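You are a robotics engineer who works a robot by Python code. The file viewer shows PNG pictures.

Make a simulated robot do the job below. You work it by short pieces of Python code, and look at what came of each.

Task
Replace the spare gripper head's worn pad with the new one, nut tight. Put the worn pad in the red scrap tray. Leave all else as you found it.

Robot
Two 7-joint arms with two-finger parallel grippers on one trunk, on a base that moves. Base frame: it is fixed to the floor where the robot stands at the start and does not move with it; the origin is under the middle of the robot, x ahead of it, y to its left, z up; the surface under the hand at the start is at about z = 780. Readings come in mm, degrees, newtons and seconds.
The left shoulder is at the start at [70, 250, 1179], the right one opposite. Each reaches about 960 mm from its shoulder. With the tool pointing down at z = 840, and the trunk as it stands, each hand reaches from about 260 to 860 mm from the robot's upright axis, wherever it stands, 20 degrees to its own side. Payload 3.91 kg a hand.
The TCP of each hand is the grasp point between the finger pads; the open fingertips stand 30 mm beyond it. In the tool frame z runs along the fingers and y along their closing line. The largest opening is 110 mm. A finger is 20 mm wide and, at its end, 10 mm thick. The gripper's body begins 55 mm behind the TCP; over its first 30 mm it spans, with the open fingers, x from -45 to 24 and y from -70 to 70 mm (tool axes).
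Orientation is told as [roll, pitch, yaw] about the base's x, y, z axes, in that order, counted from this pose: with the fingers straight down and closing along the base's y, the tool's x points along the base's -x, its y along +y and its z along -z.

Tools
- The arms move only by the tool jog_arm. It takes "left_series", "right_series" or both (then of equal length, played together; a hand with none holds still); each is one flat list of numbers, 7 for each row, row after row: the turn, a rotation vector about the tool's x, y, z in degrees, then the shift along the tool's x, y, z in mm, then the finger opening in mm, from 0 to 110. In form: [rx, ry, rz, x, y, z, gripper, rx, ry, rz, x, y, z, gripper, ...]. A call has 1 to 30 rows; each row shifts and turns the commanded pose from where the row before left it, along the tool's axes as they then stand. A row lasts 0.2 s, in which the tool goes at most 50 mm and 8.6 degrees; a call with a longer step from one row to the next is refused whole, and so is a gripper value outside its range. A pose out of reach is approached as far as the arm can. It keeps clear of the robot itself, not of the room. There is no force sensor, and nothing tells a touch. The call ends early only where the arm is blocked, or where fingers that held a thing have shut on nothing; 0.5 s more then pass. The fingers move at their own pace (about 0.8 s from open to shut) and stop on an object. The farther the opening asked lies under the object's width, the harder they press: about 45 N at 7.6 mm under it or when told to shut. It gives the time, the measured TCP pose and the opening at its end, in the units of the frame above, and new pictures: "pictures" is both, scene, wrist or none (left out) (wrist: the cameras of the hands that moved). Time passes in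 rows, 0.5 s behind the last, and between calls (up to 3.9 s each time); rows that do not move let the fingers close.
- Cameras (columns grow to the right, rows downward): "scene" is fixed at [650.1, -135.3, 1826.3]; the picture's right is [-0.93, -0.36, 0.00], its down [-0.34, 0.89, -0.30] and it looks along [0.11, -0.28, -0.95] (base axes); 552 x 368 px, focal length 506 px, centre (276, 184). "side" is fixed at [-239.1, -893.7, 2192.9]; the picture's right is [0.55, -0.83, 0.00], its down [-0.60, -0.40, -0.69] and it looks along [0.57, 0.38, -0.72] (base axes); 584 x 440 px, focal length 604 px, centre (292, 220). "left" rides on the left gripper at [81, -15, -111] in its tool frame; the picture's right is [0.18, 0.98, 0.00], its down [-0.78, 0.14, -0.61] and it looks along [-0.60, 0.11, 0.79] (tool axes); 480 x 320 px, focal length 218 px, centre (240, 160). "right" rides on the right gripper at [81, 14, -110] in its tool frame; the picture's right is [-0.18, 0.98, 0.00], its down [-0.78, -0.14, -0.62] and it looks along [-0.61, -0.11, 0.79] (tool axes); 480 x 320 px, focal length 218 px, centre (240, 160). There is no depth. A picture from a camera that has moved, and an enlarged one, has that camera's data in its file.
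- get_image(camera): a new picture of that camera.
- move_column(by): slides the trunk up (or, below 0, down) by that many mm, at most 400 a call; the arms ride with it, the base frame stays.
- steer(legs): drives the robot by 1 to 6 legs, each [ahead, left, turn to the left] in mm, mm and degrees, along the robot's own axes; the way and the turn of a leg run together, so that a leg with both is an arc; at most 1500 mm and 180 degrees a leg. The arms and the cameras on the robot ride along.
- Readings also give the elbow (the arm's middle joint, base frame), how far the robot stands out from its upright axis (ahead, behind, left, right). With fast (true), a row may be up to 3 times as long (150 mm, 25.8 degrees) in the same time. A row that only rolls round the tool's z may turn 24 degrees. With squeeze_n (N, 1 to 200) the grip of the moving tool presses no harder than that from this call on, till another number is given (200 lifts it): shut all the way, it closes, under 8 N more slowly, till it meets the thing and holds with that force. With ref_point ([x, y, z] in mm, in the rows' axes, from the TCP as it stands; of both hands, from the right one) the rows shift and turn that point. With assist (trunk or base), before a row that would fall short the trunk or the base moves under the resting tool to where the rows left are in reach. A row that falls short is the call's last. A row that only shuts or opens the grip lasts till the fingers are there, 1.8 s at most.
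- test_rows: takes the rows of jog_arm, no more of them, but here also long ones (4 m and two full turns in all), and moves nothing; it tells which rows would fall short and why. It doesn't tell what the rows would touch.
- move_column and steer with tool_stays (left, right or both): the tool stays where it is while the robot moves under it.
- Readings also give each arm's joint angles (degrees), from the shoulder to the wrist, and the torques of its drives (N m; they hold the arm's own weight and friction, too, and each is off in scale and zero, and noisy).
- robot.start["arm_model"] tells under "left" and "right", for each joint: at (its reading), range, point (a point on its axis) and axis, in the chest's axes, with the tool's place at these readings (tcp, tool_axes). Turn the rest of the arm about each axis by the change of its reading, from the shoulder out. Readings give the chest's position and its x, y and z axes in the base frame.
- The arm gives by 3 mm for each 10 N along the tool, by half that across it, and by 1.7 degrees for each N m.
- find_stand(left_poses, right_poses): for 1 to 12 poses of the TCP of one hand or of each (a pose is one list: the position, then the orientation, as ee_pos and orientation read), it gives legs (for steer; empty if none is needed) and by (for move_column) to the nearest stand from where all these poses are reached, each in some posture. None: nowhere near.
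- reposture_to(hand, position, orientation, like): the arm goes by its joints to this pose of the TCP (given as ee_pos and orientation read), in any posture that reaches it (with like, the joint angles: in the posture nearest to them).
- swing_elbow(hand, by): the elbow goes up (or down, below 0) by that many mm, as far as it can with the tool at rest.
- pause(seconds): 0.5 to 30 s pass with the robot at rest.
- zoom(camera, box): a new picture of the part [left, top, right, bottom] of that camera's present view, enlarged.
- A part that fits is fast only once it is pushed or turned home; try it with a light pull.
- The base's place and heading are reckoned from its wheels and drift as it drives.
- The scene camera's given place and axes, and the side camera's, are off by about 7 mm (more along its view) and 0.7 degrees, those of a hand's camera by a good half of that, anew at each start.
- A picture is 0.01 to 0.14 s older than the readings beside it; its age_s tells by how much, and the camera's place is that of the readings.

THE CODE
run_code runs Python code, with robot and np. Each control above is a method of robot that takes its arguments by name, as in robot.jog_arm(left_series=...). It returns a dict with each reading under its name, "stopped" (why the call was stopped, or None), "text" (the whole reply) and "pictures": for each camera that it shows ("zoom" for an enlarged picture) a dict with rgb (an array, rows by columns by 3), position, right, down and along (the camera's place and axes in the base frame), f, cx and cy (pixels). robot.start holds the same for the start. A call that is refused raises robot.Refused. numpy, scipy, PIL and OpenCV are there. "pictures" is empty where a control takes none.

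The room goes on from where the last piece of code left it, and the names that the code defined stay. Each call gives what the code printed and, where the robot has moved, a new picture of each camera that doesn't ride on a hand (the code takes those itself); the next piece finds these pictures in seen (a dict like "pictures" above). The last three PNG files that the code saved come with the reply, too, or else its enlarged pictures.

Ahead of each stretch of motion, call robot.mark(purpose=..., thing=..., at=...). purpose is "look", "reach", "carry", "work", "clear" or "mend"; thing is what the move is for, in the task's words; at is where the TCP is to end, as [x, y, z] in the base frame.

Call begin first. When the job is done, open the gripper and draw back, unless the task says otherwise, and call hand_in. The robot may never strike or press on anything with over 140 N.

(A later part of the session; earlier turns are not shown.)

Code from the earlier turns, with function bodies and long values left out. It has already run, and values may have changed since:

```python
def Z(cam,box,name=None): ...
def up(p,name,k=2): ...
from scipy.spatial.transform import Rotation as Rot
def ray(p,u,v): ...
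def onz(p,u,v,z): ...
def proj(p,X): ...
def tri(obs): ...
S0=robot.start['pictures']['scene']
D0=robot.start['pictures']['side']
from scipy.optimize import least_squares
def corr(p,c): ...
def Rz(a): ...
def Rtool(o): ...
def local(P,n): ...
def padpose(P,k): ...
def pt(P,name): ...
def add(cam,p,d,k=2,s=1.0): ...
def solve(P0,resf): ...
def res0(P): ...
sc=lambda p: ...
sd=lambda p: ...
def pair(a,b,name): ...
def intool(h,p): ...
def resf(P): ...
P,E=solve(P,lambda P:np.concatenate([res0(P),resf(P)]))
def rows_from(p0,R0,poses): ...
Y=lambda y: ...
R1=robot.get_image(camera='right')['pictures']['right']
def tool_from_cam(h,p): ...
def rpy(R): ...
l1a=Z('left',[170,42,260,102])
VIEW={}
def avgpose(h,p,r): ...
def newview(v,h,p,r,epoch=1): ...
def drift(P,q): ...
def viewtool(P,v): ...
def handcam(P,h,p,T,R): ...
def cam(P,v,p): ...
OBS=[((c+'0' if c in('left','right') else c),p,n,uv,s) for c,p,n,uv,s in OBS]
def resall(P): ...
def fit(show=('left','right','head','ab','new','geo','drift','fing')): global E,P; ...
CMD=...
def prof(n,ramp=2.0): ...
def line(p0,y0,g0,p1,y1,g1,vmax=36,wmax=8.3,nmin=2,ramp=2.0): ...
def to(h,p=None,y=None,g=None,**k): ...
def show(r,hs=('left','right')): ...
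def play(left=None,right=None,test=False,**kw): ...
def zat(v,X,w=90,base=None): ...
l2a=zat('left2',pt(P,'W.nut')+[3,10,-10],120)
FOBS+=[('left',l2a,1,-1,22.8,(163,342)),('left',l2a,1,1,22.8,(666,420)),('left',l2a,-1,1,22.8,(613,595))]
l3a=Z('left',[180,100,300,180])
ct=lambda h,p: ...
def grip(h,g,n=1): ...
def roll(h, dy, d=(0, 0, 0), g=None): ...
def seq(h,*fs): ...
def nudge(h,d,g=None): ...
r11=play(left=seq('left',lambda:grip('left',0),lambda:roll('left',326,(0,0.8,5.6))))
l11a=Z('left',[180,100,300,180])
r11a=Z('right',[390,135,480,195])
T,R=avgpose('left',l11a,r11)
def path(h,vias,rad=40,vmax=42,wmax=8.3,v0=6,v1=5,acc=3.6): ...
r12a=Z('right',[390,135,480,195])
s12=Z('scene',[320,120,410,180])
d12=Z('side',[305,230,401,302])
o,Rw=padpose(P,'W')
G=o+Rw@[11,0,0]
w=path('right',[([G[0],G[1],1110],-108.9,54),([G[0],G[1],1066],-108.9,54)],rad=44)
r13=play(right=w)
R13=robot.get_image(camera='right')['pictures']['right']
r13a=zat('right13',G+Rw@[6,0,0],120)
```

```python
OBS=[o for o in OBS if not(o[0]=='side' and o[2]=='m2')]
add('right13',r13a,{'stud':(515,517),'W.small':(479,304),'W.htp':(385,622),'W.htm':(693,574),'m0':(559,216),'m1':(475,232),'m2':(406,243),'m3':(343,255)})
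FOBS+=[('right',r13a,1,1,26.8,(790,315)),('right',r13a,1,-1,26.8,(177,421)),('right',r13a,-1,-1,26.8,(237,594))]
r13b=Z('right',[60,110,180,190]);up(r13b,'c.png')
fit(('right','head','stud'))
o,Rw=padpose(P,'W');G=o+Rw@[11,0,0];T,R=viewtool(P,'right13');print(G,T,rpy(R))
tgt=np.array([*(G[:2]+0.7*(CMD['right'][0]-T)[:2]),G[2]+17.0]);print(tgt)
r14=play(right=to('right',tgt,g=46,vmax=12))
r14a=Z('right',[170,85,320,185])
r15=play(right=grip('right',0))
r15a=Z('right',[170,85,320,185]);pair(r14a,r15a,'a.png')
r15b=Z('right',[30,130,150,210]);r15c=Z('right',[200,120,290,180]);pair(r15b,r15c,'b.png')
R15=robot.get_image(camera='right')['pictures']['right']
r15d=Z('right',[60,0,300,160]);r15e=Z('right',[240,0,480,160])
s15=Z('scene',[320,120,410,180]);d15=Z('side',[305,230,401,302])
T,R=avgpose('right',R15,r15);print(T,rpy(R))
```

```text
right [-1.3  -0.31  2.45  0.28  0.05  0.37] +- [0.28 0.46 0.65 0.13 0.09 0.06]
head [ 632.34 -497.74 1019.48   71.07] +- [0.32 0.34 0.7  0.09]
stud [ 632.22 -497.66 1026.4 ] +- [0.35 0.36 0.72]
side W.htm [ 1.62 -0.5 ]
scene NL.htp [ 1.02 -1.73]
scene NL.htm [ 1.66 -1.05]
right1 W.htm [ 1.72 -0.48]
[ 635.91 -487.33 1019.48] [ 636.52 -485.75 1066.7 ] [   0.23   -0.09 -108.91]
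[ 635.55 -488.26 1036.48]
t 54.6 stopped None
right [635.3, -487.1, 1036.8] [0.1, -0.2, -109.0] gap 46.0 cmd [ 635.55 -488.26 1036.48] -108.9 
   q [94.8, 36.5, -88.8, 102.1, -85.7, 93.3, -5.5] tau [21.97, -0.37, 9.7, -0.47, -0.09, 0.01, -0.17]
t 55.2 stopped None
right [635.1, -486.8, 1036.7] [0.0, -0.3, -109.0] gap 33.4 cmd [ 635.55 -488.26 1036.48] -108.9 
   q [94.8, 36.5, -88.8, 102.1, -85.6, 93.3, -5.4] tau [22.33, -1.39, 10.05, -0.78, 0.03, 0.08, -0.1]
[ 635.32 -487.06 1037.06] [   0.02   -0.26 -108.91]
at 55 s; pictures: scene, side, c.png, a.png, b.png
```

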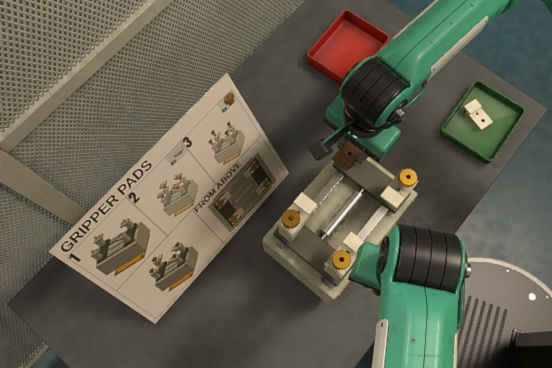

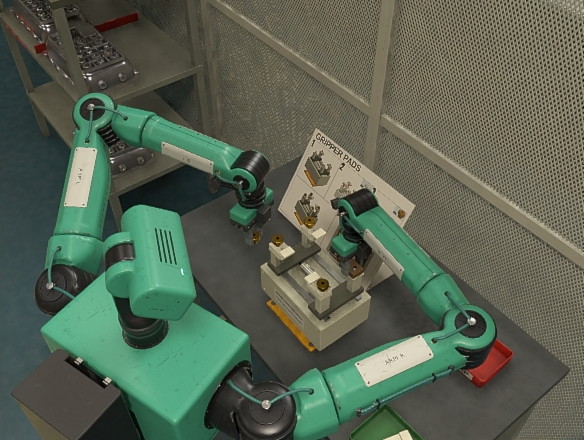

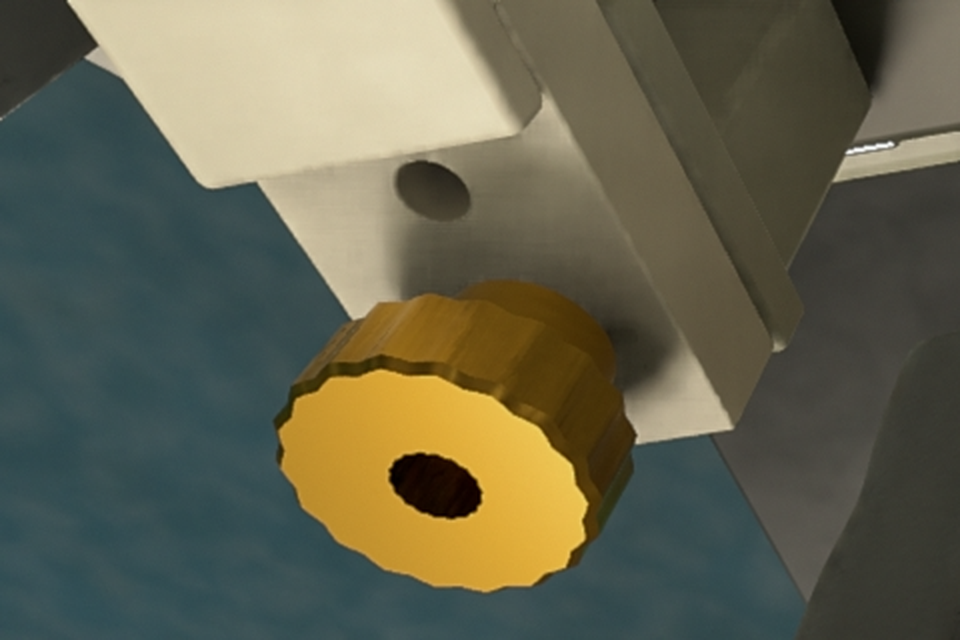

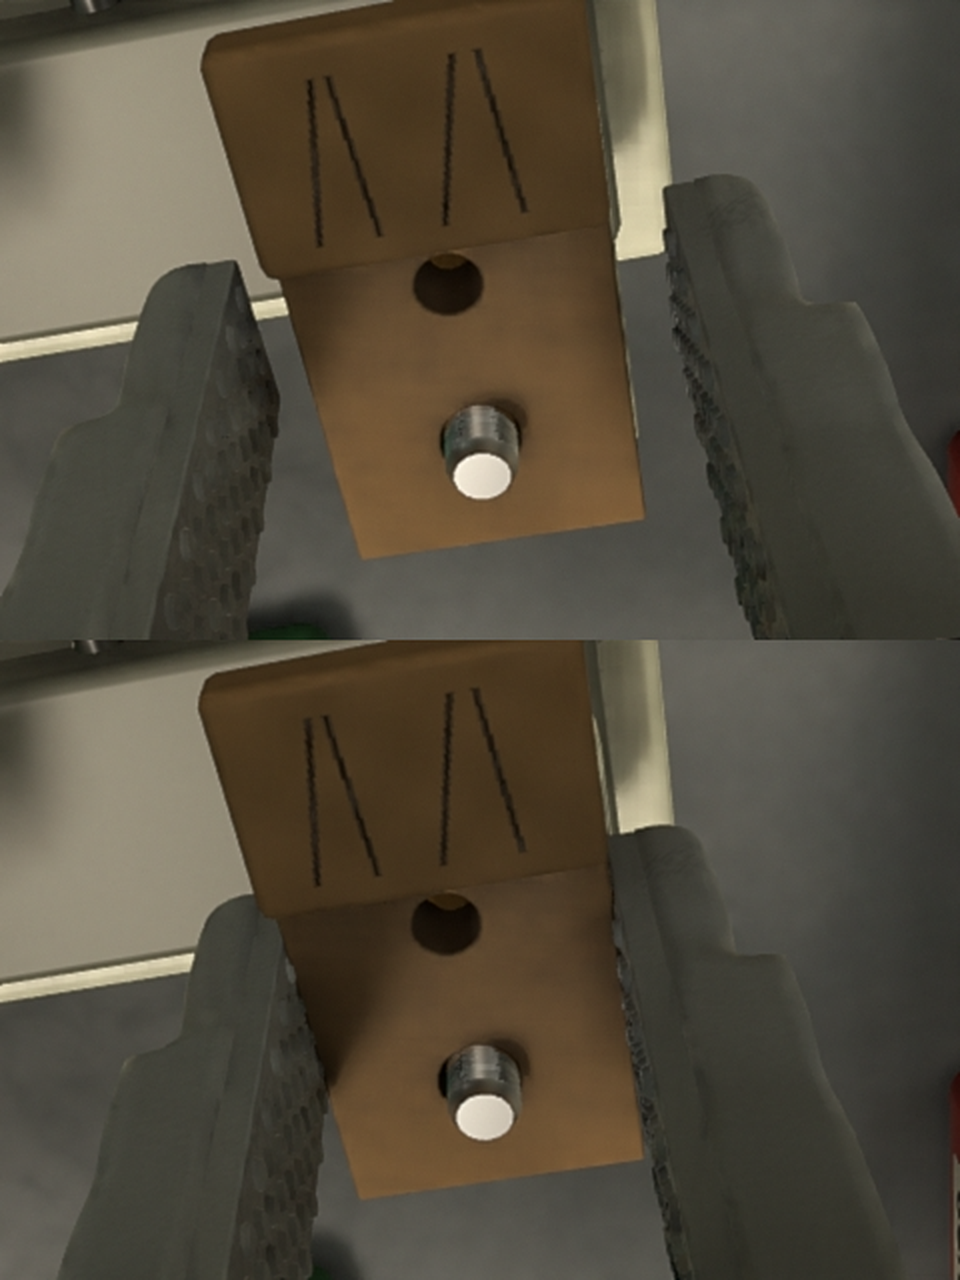

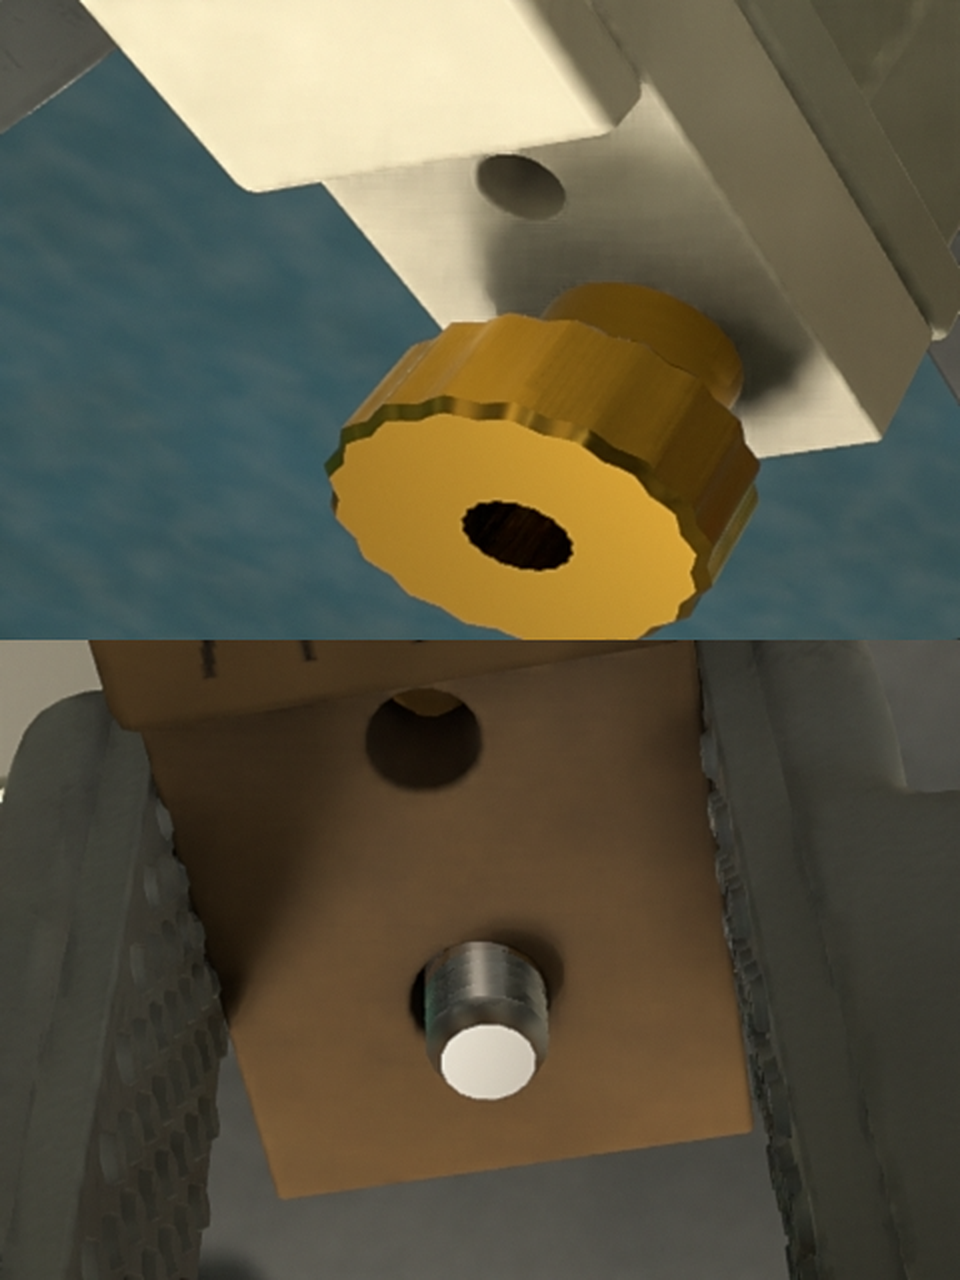

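```python
add('right13',r13b,{'N.nut':(436,485),'N.small':(433,191),'N.htm':(734,429),'N.hbm':(772,349)})
newview('right15','right',R15,r15);CMD15=[np.copy(x) for x in CMD['right']]
add('right15',r15b,{'N.nut':(518,536),'N.small':(521,187),'N.htm':(881,440),'N.hbm':(930,337)})
add('right15',r15c,{'stud':(488,422)})
newview('right14','right',r14a,r14)
add('right14',r14a,{'stud':(482,476),'W.small':(448,284),'W.htp':(362,559),'W.htm':(645,519),'m0':(525,212),'m1':(445,226),'m2':(380,237),'m3':(320,247)})
robot.mark(purpose='carry',thing='the worn pad',at=[722,-812,818])
r16=play(right=to('right',CMD['right'][0]+[0.3,0.4,38],vmax=10))
R16=robot.get_image(camera='right')['pictures']['right'];newview('right16','right',R16,r16)
r16b=Z('right',[60,110,180,190]);r16c=Z('right',[200,120,290,180]);pair(r16b,r16c,'a.png')
s16=Z('scene',[305,120,395,180]);d16=Z('side',[305,230,401,302]);up(s16,'b.png');up(d16,'c.png')
print(VIEW['right16'][1],rpy(VIEW['right16'][2]))
print('red',[tri([(cam(P,'scene',S0),*a),(cam(P,'side',D0),*b),(cam(P,'right1',R1),c[0]/2,c[1]/2)]) for a,b,c in[((346,10),(513,353),(414,359)),((390,37),(482,381),(414,280)),((351,87),(436,340),(541,292)),((307,55),(466,315),(528,366))]])
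```

```text
t 56.7 stopped None
right [635.9, -487.1, 1074.8] [0.0, -0.3, -109.0] gap 33.4 cmd [ 635.85 -487.86 1074.48] -108.9 
   q [97.5, 36.0, -86.8, 101.0, -82.8, 96.4, -5.7] tau [22.95, -1.45, 9.93, -1.24, 0.09, 0.15, -0.12]
[ 635.87 -486.92 1074.78] [   0.03   -0.21 -108.91]
red [(array([ 763.57, -909.38,  818.82]), [1.22, 0.66, 1.06]), (array([ 641.97, -873.78,  819.57]), [0.93, 2.08, 2.69]), (array([ 689.93, -725.09,  812.38]), [5.27, 4.02, 1.87]), (array([ 808.23, -759.79,  817.5 ]), [0.71, 2.42, 2.12])]
at 57 s; pictures: scene, side, a.png, b.png, c.png
```

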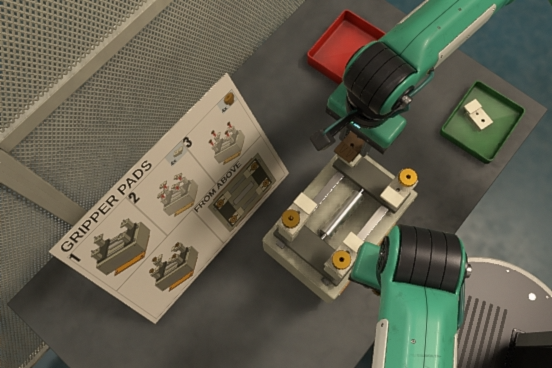

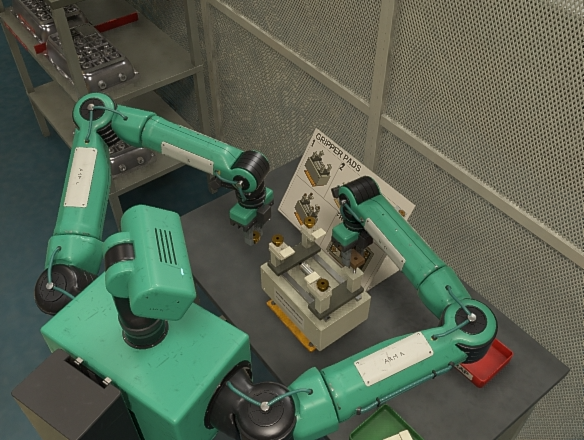

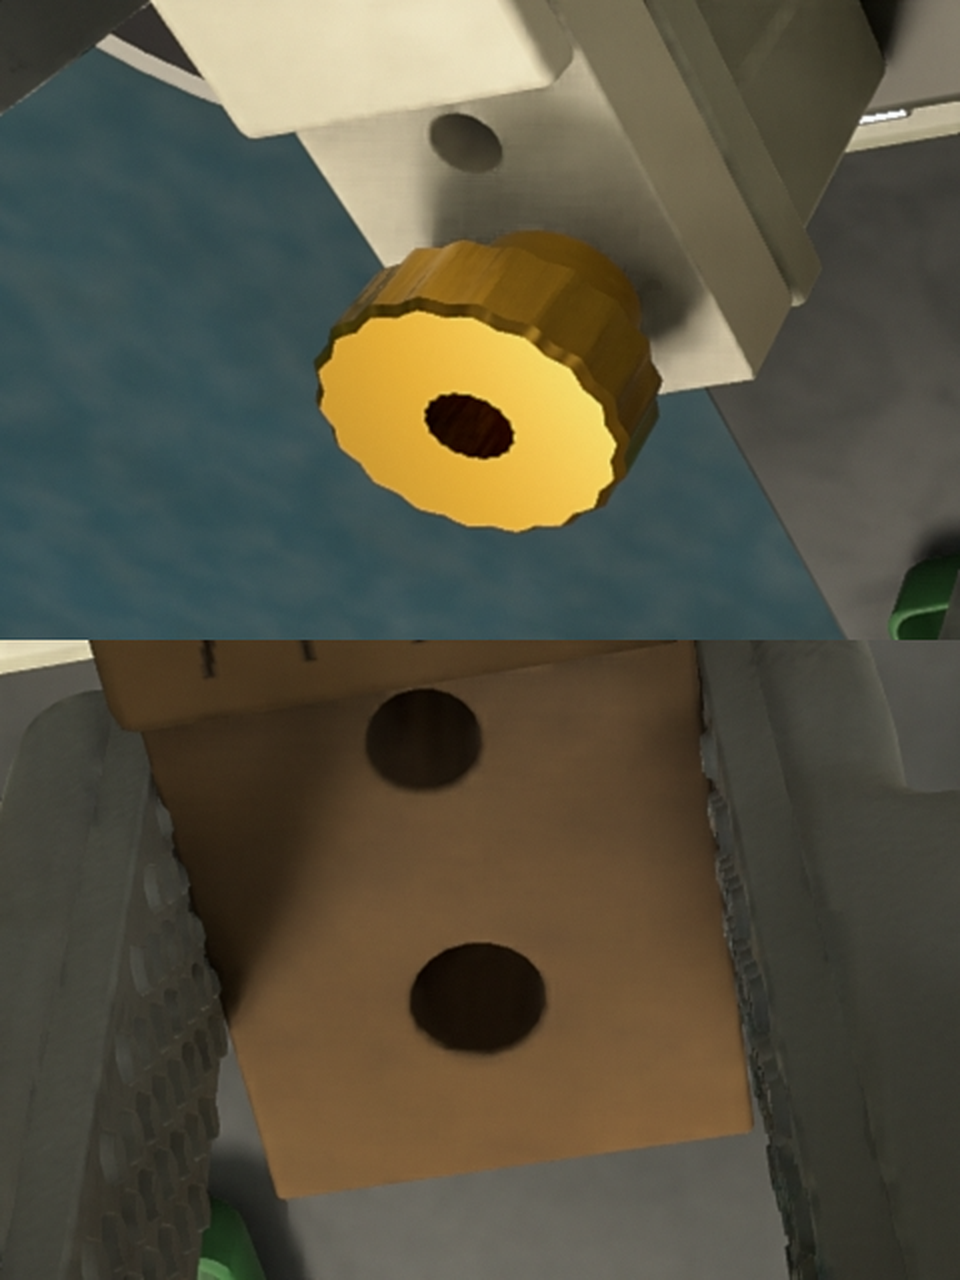

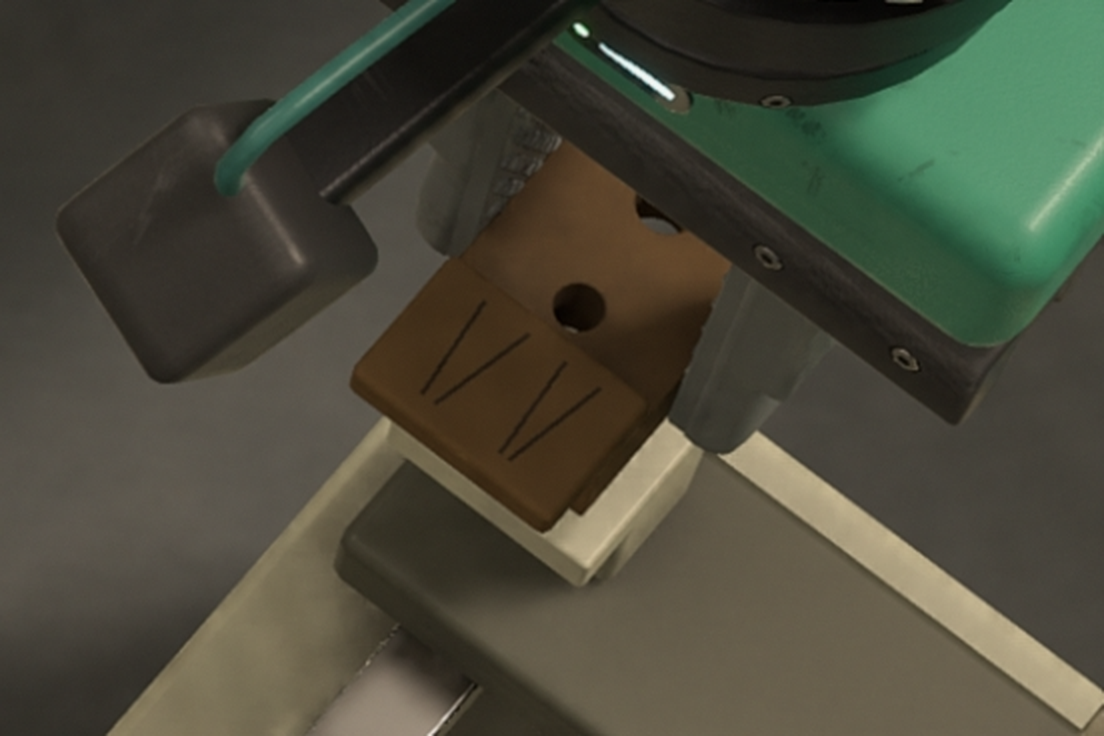

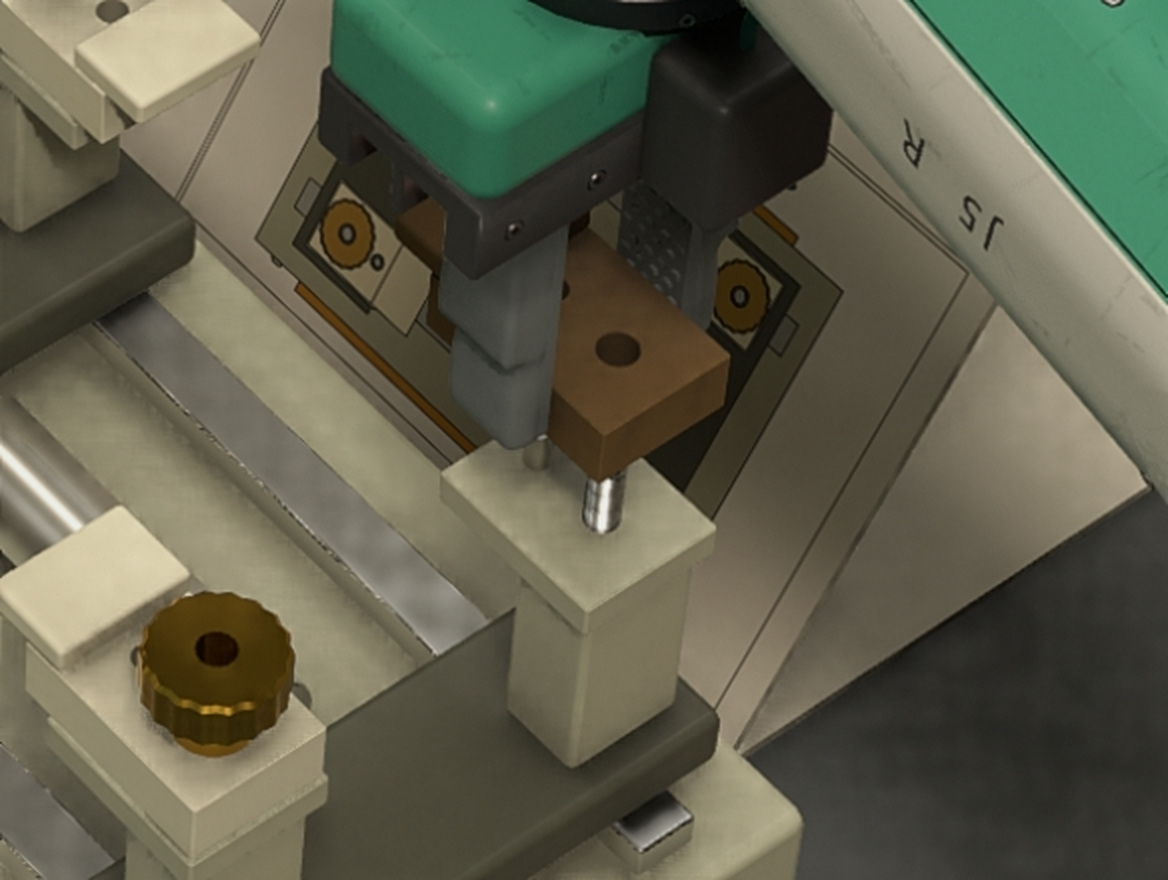

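```python
add('right16',r16b,{'N.nut':(470,426),'N.small':(466,143),'N.htm':(753,379),'N.hbm':(790,303)})
r16d=Z('right',[60,0,300,160]);r16e=Z('right',[240,0,480,160]);r16a=Z('right',[170,85,320,185]);CMD16=[np.copy(x) for x in CMD['right']]
w=path('right',[([665,-600,1080],-125,0),([719,-818,905],-160,0),([719,-818,817],-160,0)],rad=50,vmax=46,v0=10,acc=4.2)
play(right=w,test=True)
r17=play(right=w)
R17=robot.get_image(camera='right')['pictures']['right'];up(R17,'a.png')
s17=Z('scene',[300,5,400,90]);up(s17,'b.png')
s17b=Z('scene',[305,120,395,180]);up(s17b,'c.png');d17=Z('side',[305,230,401,302])
T,R=avgpose('right',R17,r17);print(T,rpy(R),r17['right_elbow'])
```

```text
15 every row is in reach
t 60.7 stopped None
right [717.7, -817.2, 817.9] [0.1, -0.1, -160.1] gap 33.4 cmd [ 719. -818.  817.] -160.0 
   q [76.5, 54.0, -94.3, 71.2, -93.0, 73.0, -1.9] tau [22.2, 3.16, 9.34, 0.15, 0.08, 0.13, -0.16]
[ 718.59 -817.06  817.47] [   0.13   -0.07 -160.08] [372.3, -904.4, 1119.4]
at 61 s; pictures: scene, side, a.png, b.png, c.png
```

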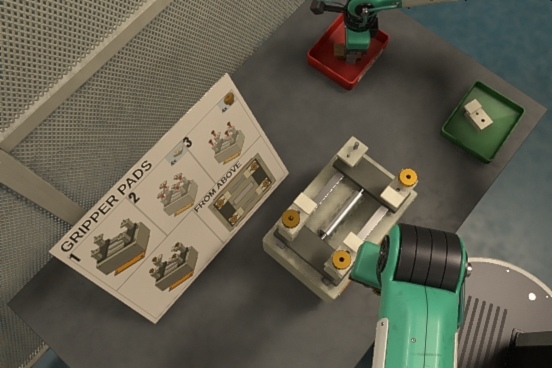

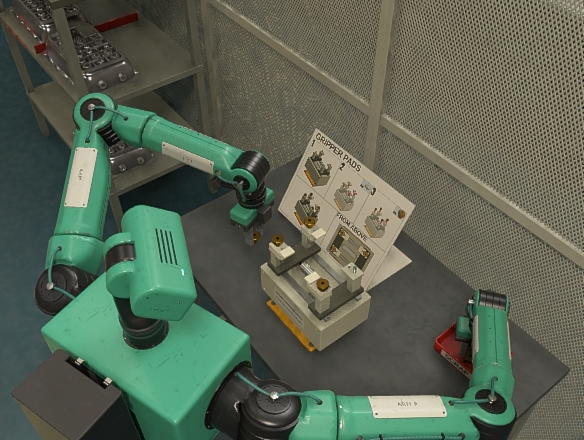

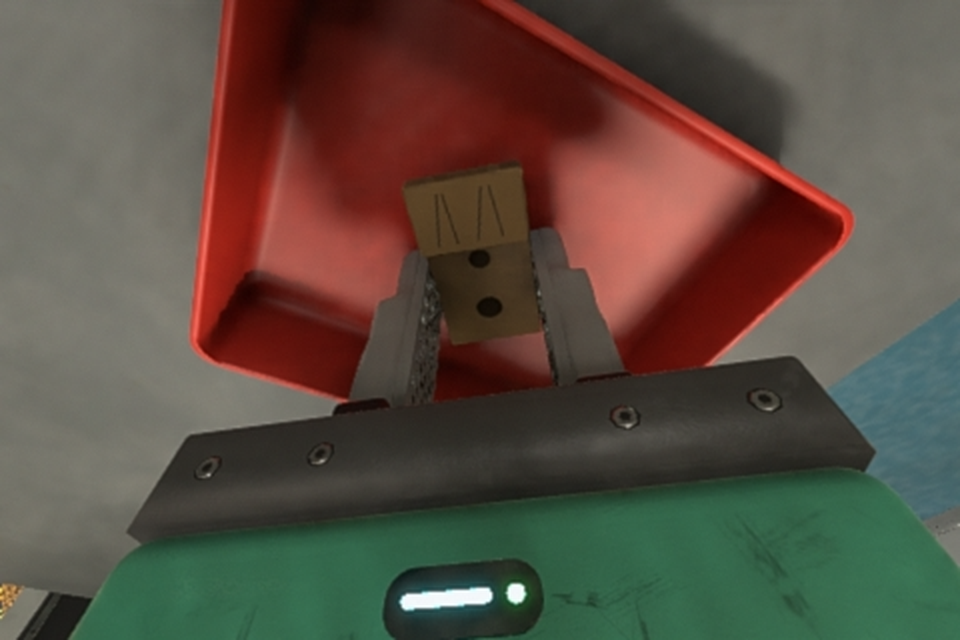

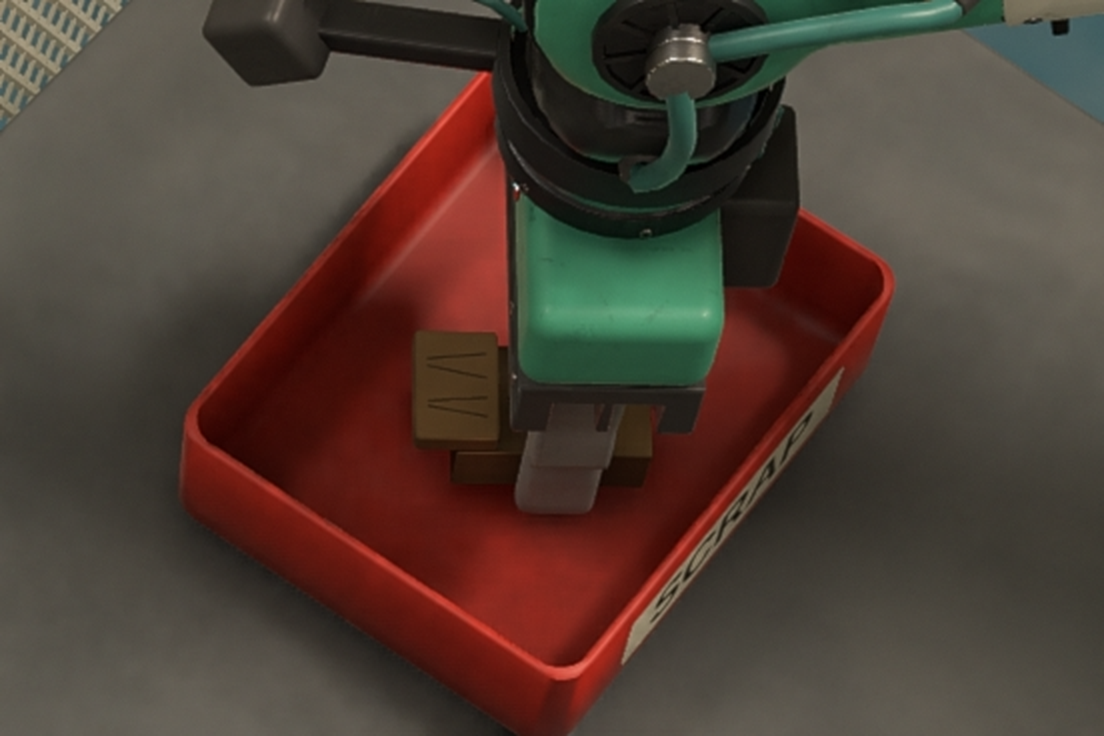

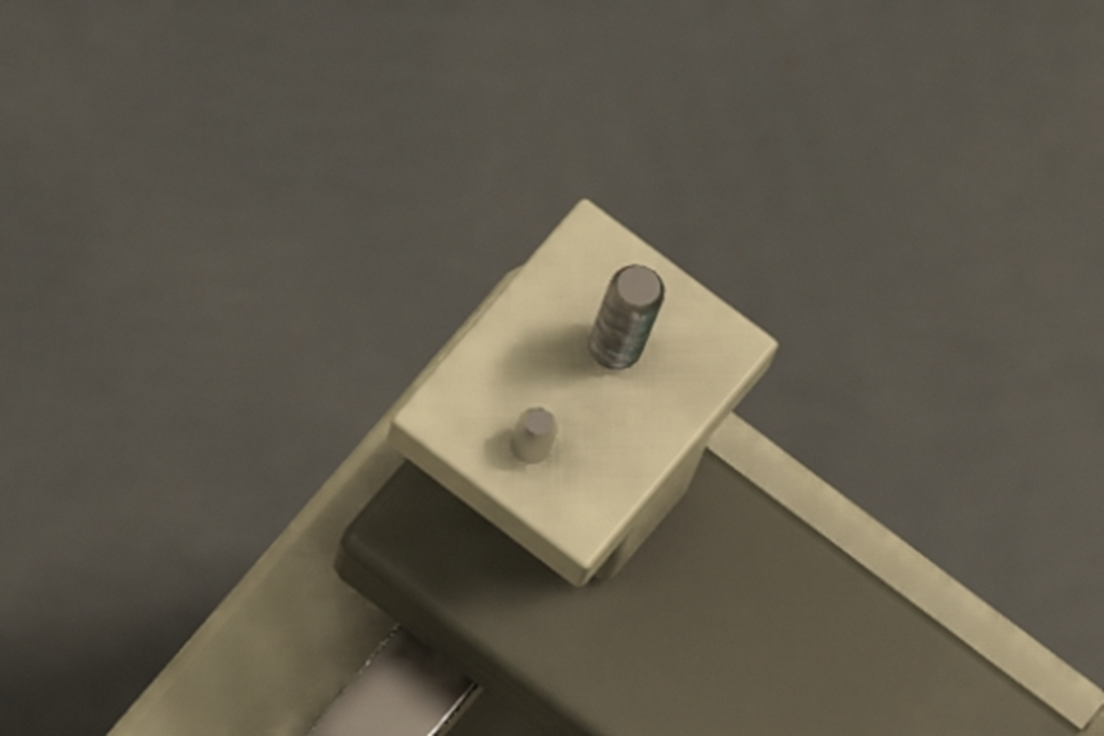

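```python
fit(('right','head','new','stud'))
on,Rn=padpose(P,'new');Gn=on+Rn@[11,0,0];yn=P['new'][3]-180;print(Gn,yn)
robot.mark(purpose='clear',thing='the worn pad',at=[719,-818,817])
r=play(right=grip('right',50))
r17c=Z('right',[200,120,290,180])
w=path('right',[([719,-818,900],-160,50),([Gn[0],Gn[1],890],yn,52),([Gn[0],Gn[1],846],yn,52)],rad=40,vmax=46,v0=10,acc=4.2)
play(right=w,test=True)
robot.mark(purpose='reach',thing='the new pad',at=[float(Gn[0]),float(Gn[1]),817])
r18=play(right=w)
R18=robot.get_image(camera='right')['pictures']['right'];up(R18,'a.png')
newview('right18','right',R18,r18);print(VIEW['right18'][1],rpy(VIEW['right18'][2]),r18['right_elbow'])
r18a=zat('right18',Gn+Rn@[4,0,0],120);pair(r18a,r17c,'b.png')
for n in('new.big','new.small','new.htp','new.htm'):print(n,proj(cam(P,'right18',r18a),pt(P,n))*2)
```

```text
right [-1.52 -0.33  2.48  0.28  0.12  0.37] +- [0.26 0.41 0.6  0.11 0.08 0.06]
head [ 632.17 -497.64 1019.89   71.02] +- [0.23 0.28 0.6  0.08]
new [ 383.11 -754.37  800.16  -36.08] +- [0.66 0.63 1.12 0.22]
stud [ 632.12 -497.58 1026.75] +- [0.25 0.3  0.62]
scene NL.small [-1.32  1.6 ]
scene NL.htp [ 1.17 -1.68]
scene NL.htm [ 1.67 -1.1 ]
right1 W.htm [ 1.99 -0.56]
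[ 392.   -760.85  800.16] -216.08097782239338
t 61.3 stopped None
right [718.2, -817.3, 819.1] [0.0, -0.1, -160.1] gap 50.3 cmd [ 719. -818.  817.] -160.0 
   q [76.6, 54.0, -94.3, 71.2, -92.9, 73.1, -2.1] tau [21.55, 3.83, 8.79, 0.15, -0.01, 0.07, -0.12]
14 every row is in reach
t 64.6 stopped None
right [390.0, -761.1, 847.1] [0.3, 0.0, 143.9] gap 50.3 cmd [ 392.   -760.85  846.  ] -216.1 
   q [72.1, 91.7, -99.6, 134.2, -109.8, 70.4, 82.0] tau [5.24, 5.83, 6.78, 3.0, -0.05, 0.05, -0.11]
[ 390.55 -760.16  847.16] [  0.24   0.01 143.93] [132.8, -993.1, 1172.1]
new.big [506.6  452.97]
new.small [469.93 272.06]
new.htp [377.45 596.61]
new.htm [686.99 547.32]
at 65 s; pictures: scene, side, a.png, b.png
```

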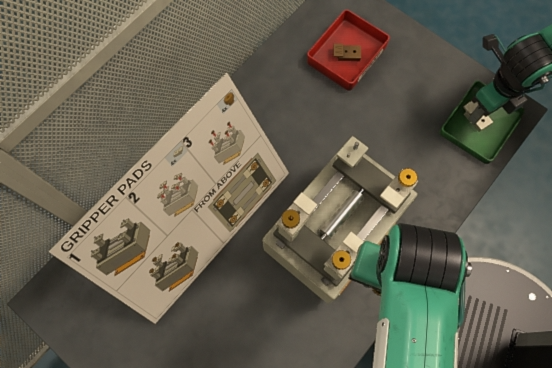

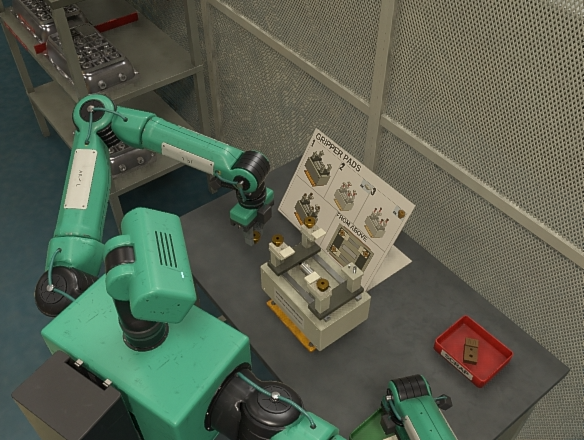

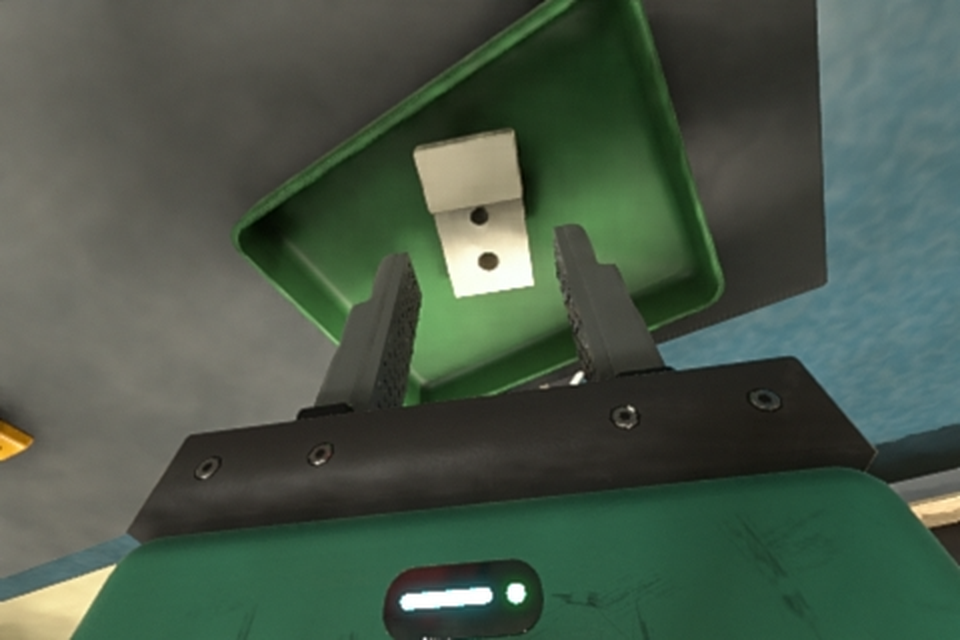

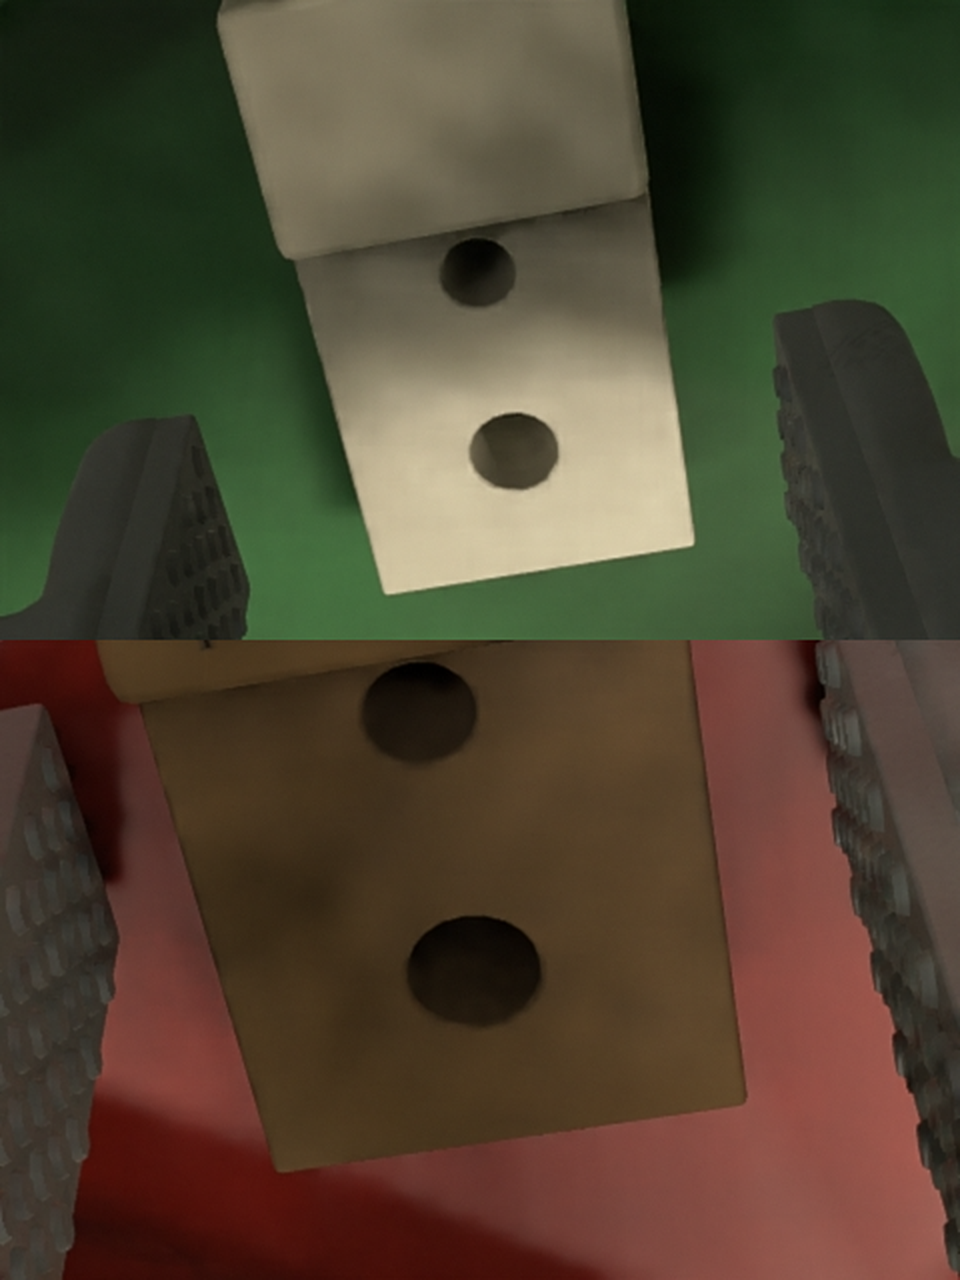

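```python
add('right18',r18a,{'new.big':(514.5,451),'new.small':(477.5,272.5),'new.htp':(384,595),'new.htm':(695,545)})
fit(('right','head','new','stud'))
on,Rn=padpose(P,'new');Gn=on+Rn@[11,0,0];yn=P['new'][3]-180;T,R=viewtool(P,'right18');print(Gn,yn,T,rpy(R))
T15,R15_=viewtool(P,'right15');print('grip15',R15_.T@(P['head'][:3]-T15))
tgt=np.array([*(Gn[:2]+0.8*(CMD['right'][0]-T)[:2]),Gn[2]+16.5]);print(tgt)
r19=play(right=to('right',tgt,y=yn,g=46,vmax=12))
r19c=Z('right',[200,120,290,180])
r20=play(right=grip('right',0))
r20c=Z('right',[200,120,290,180]);pair(r19c,r20c,'a.png')
T,R=avgpose('right',r20c,r20);print(T,rpy(R))
```

```text
right [-1.51 -0.23  2.38  0.31  0.11  0.37] +- [0.25 0.39 0.58 0.11 0.08 0.06]
head [ 632.13 -497.66 1019.81   71.01] +- [0.22 0.27 0.59 0.07]
new [ 382.74 -754.66  799.76  -36.03] +- [0.46 0.39 0.81 0.19]
stud [ 632.08 -497.6  1026.68] +- [0.24 0.29 0.61]
scene NL.small [-1.31  1.62]
scene NL.htp [ 1.18 -1.71]
scene NL.htm [ 1.72 -1.09]
right1 W.htm [ 1.97 -0.5 ]
[ 391.63 -761.13  799.76] -216.03219659696654 [ 390.77 -759.99  847.16] [  0.24   0.01 143.93]
grip15 [-10.79   0.38  17.14]
[ 392.62 -761.81  816.26]
t 65.7 stopped None
right [392.6, -762.0, 816.8] [0.3, -0.1, 143.9] gap 47.2 cmd [ 392.62 -761.81  816.26] -216.0 
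   q [69.1, 89.8, -101.5, 131.8, -113.1, 66.6, 83.0] tau [5.93, 6.29, 6.77, 3.23, -0.05, 0.07, -0.16]
t 67.2 stopped None
right [392.2, -761.6, 816.9] [0.1, -0.3, 143.9] gap 33.2 cmd [ 392.62 -761.81  816.26] -216.0 
   q [69.0, 89.8, -101.5, 131.8, -112.9, 66.6, 82.9] tau [5.85, 6.92, 6.48, 2.97, 0.01, 0.13, -0.1]
[ 391.98 -761.91  816.77] [  0.15  -0.22 143.91]
at 67 s; pictures: scene, side, a.png
```

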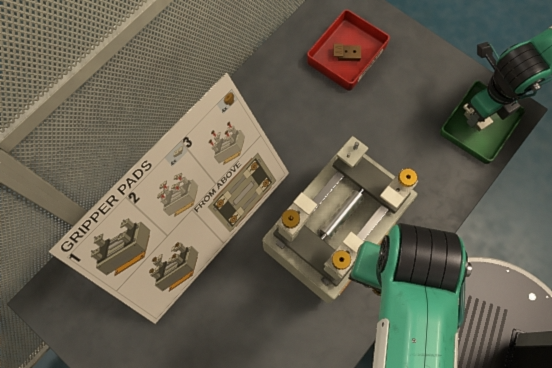

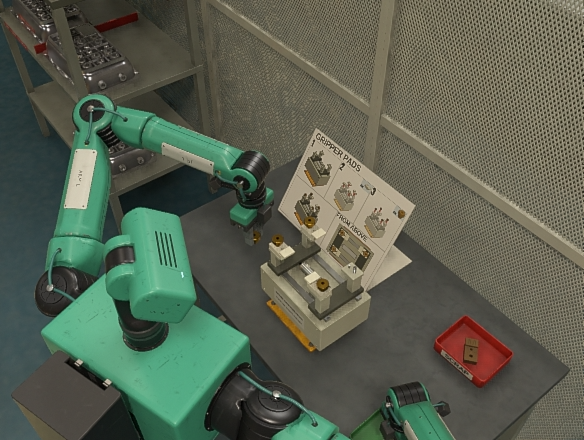

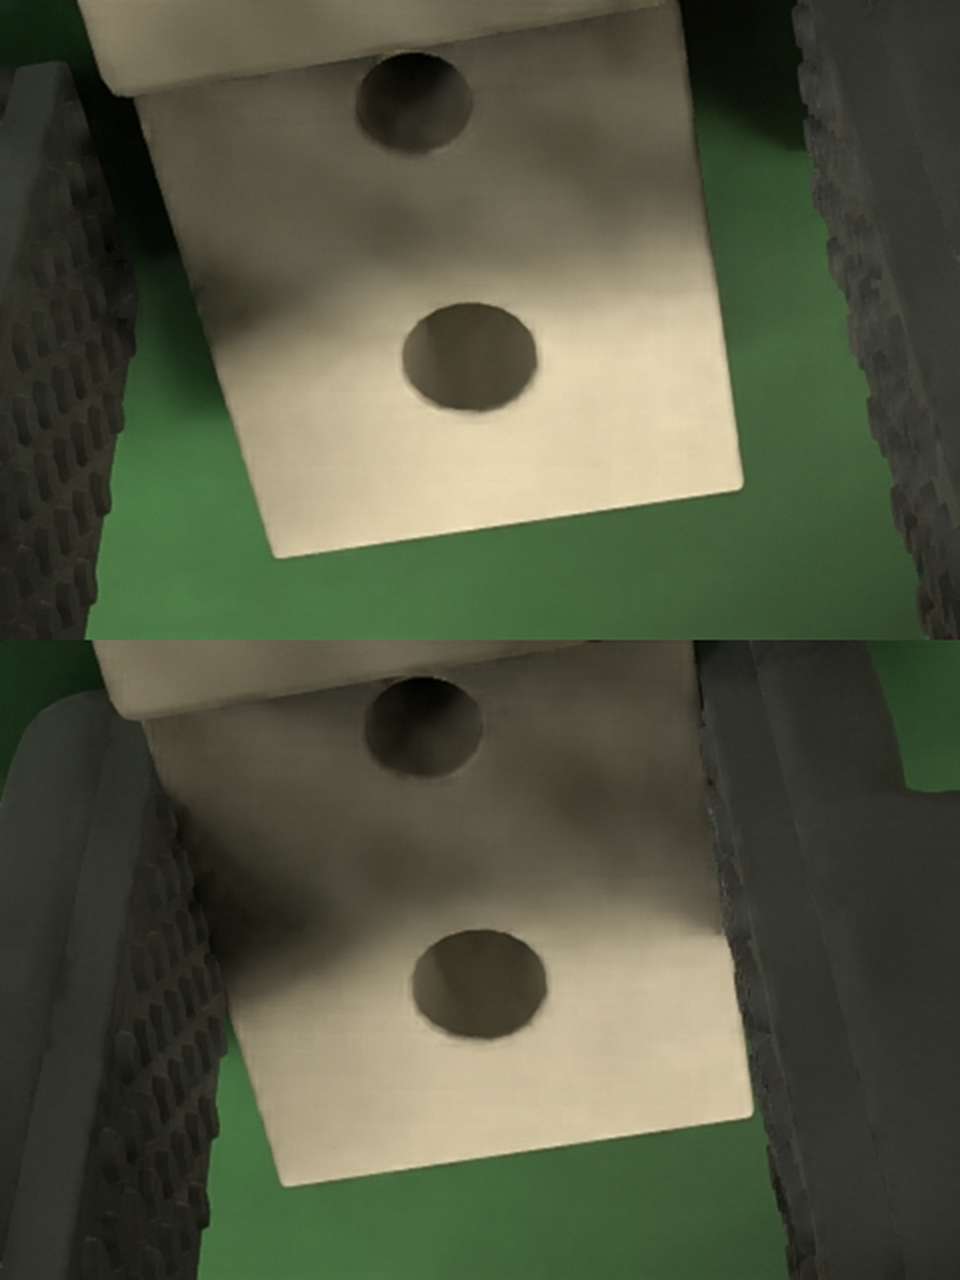

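```python
def inhand(p,d,zprior=17.2,zs=0.5):
    c=ct('right',p)
    def f(x):
        R=Rot.from_rotvec(np.radians(x[3:])).as_matrix()@np.diag([1.,-1,-1])
        return np.concatenate([(proj(c,x[:3]+R@local(P,n))-np.array(uv)/2)/0.6 for n,uv in d.items()]+[[(x[2]-zprior)/zs,x[3]/.4,x[4]/.4]])
    s=least_squares(f,[-11,0,17,0,0,0]);print('in hand',s.x,s.fun);return s.x
hw=inhand(r16c,dict(small=(424,99),big=(478,357.5),htp=(280,560),htm=(753,492)))
hn=inhand(r20c,dict(small=(423.5,87),big=(479.5,344),htp=(282,548),htm=(755.5,477)))
o,Rw=padpose(P,'W');yw=P['head'][3]-180
Tt=P['stud']-Y(yw)@hn[:3];print(Tt,yw)
tx,ty=Tt[0]-0.2,Tt[1]-1.1
p0=CMD['right'][0]
w=path('right',[([p0[0],p0[1],885],yn,0),([540,-595,1100],-140,0),([tx,ty,1105],yw,0),([tx,ty,1066],yw,0)],rad=60,vmax=46,v0=9,acc=4.0)
for x in w:print(x[0],round(x[1],1))
play(right=w,test=True)
robot.mark(purpose='carry',thing='the new pad',at=[float(tx),float(ty),1037])
r21=play(right=w)
R21=robot.get_image(camera='right')['pictures']['right'];newview('right21','right',R21,r21)
r21b=Z('right',[60,110,180,190]);r21c=Z('right',[200,120,290,180]);pair(r21b,r21c,'a.png')
s21=Z('scene',[305,120,395,180]);d21=Z('side',[305,230,401,302]);up(s21,'b.png');up(d21,'c.png')
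print(VIEW['right21'][1],rpy(VIEW['right21'][2]))
```

```text
in hand [-10.55  -0.06  17.     0.03   0.05   0.13] [-0.17 -0.4   0.37  0.57  0.35 -0.17 -0.54 -0.01 -0.39  0.08  0.13]
in hand [-9.77  0.17 17.35  0.1   0.48 -0.19] [-0.22 -1.16  0.16  1.03  0.69 -0.04 -0.6   0.31  0.29  0.25  1.21]
[ 635.1  -488.31 1044.03] -108.99199869502888
[ 392.62 -761.81  828.65] -216.0
[ 392.62 -761.81  848.47] -216.0
[ 395.98 -758.02  875.04] -214.3
[ 407.8  -744.64  904.61] -208.2
[ 423.3  -727.09  929.75] -200.2
[ 438.8  -709.54  952.37] -192.2
[ 454.31 -691.99  974.99] -184.2
[ 469.81 -674.45  997.6 ] -176.2
[ 485.31 -656.9  1020.22] -168.2
[ 500.82 -639.35 1042.84] -160.2
[ 516.43 -621.68 1065.2 ] -152.2
[ 533.77 -602.15 1083.44] -144.2
[ 553.57 -579.96 1095.85] -136.2
[ 576.09 -554.85 1101.8 ] -128.2
[ 600.33 -527.88 1103.08] -120.3
[ 620.85 -505.04 1101.01] -113.6
[ 634.18 -490.21 1090.33] -109.2
[ 634.9  -489.41 1074.53] -109.0
[ 634.9  -489.41 1066.  ] -109.0
19 every row is in reach
t 71.4 stopped None
right [635.3, -488.3, 1066.0] [-0.1, -0.1, -109.0] gap 33.2 cmd [ 634.9  -489.41 1066.  ] -109.0 
   q [93.2, 36.1, -81.6, 101.4, -85.4, 99.5, -5.1] tau [22.63, -0.15, 9.87, -0.33, 0.02, 0.0, -0.09]
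[ 634.94 -487.76 1066.48] [  -0.16   -0.09 -109.03]
at 71 s; pictures: scene, side, a.png, b.png, c.png
```

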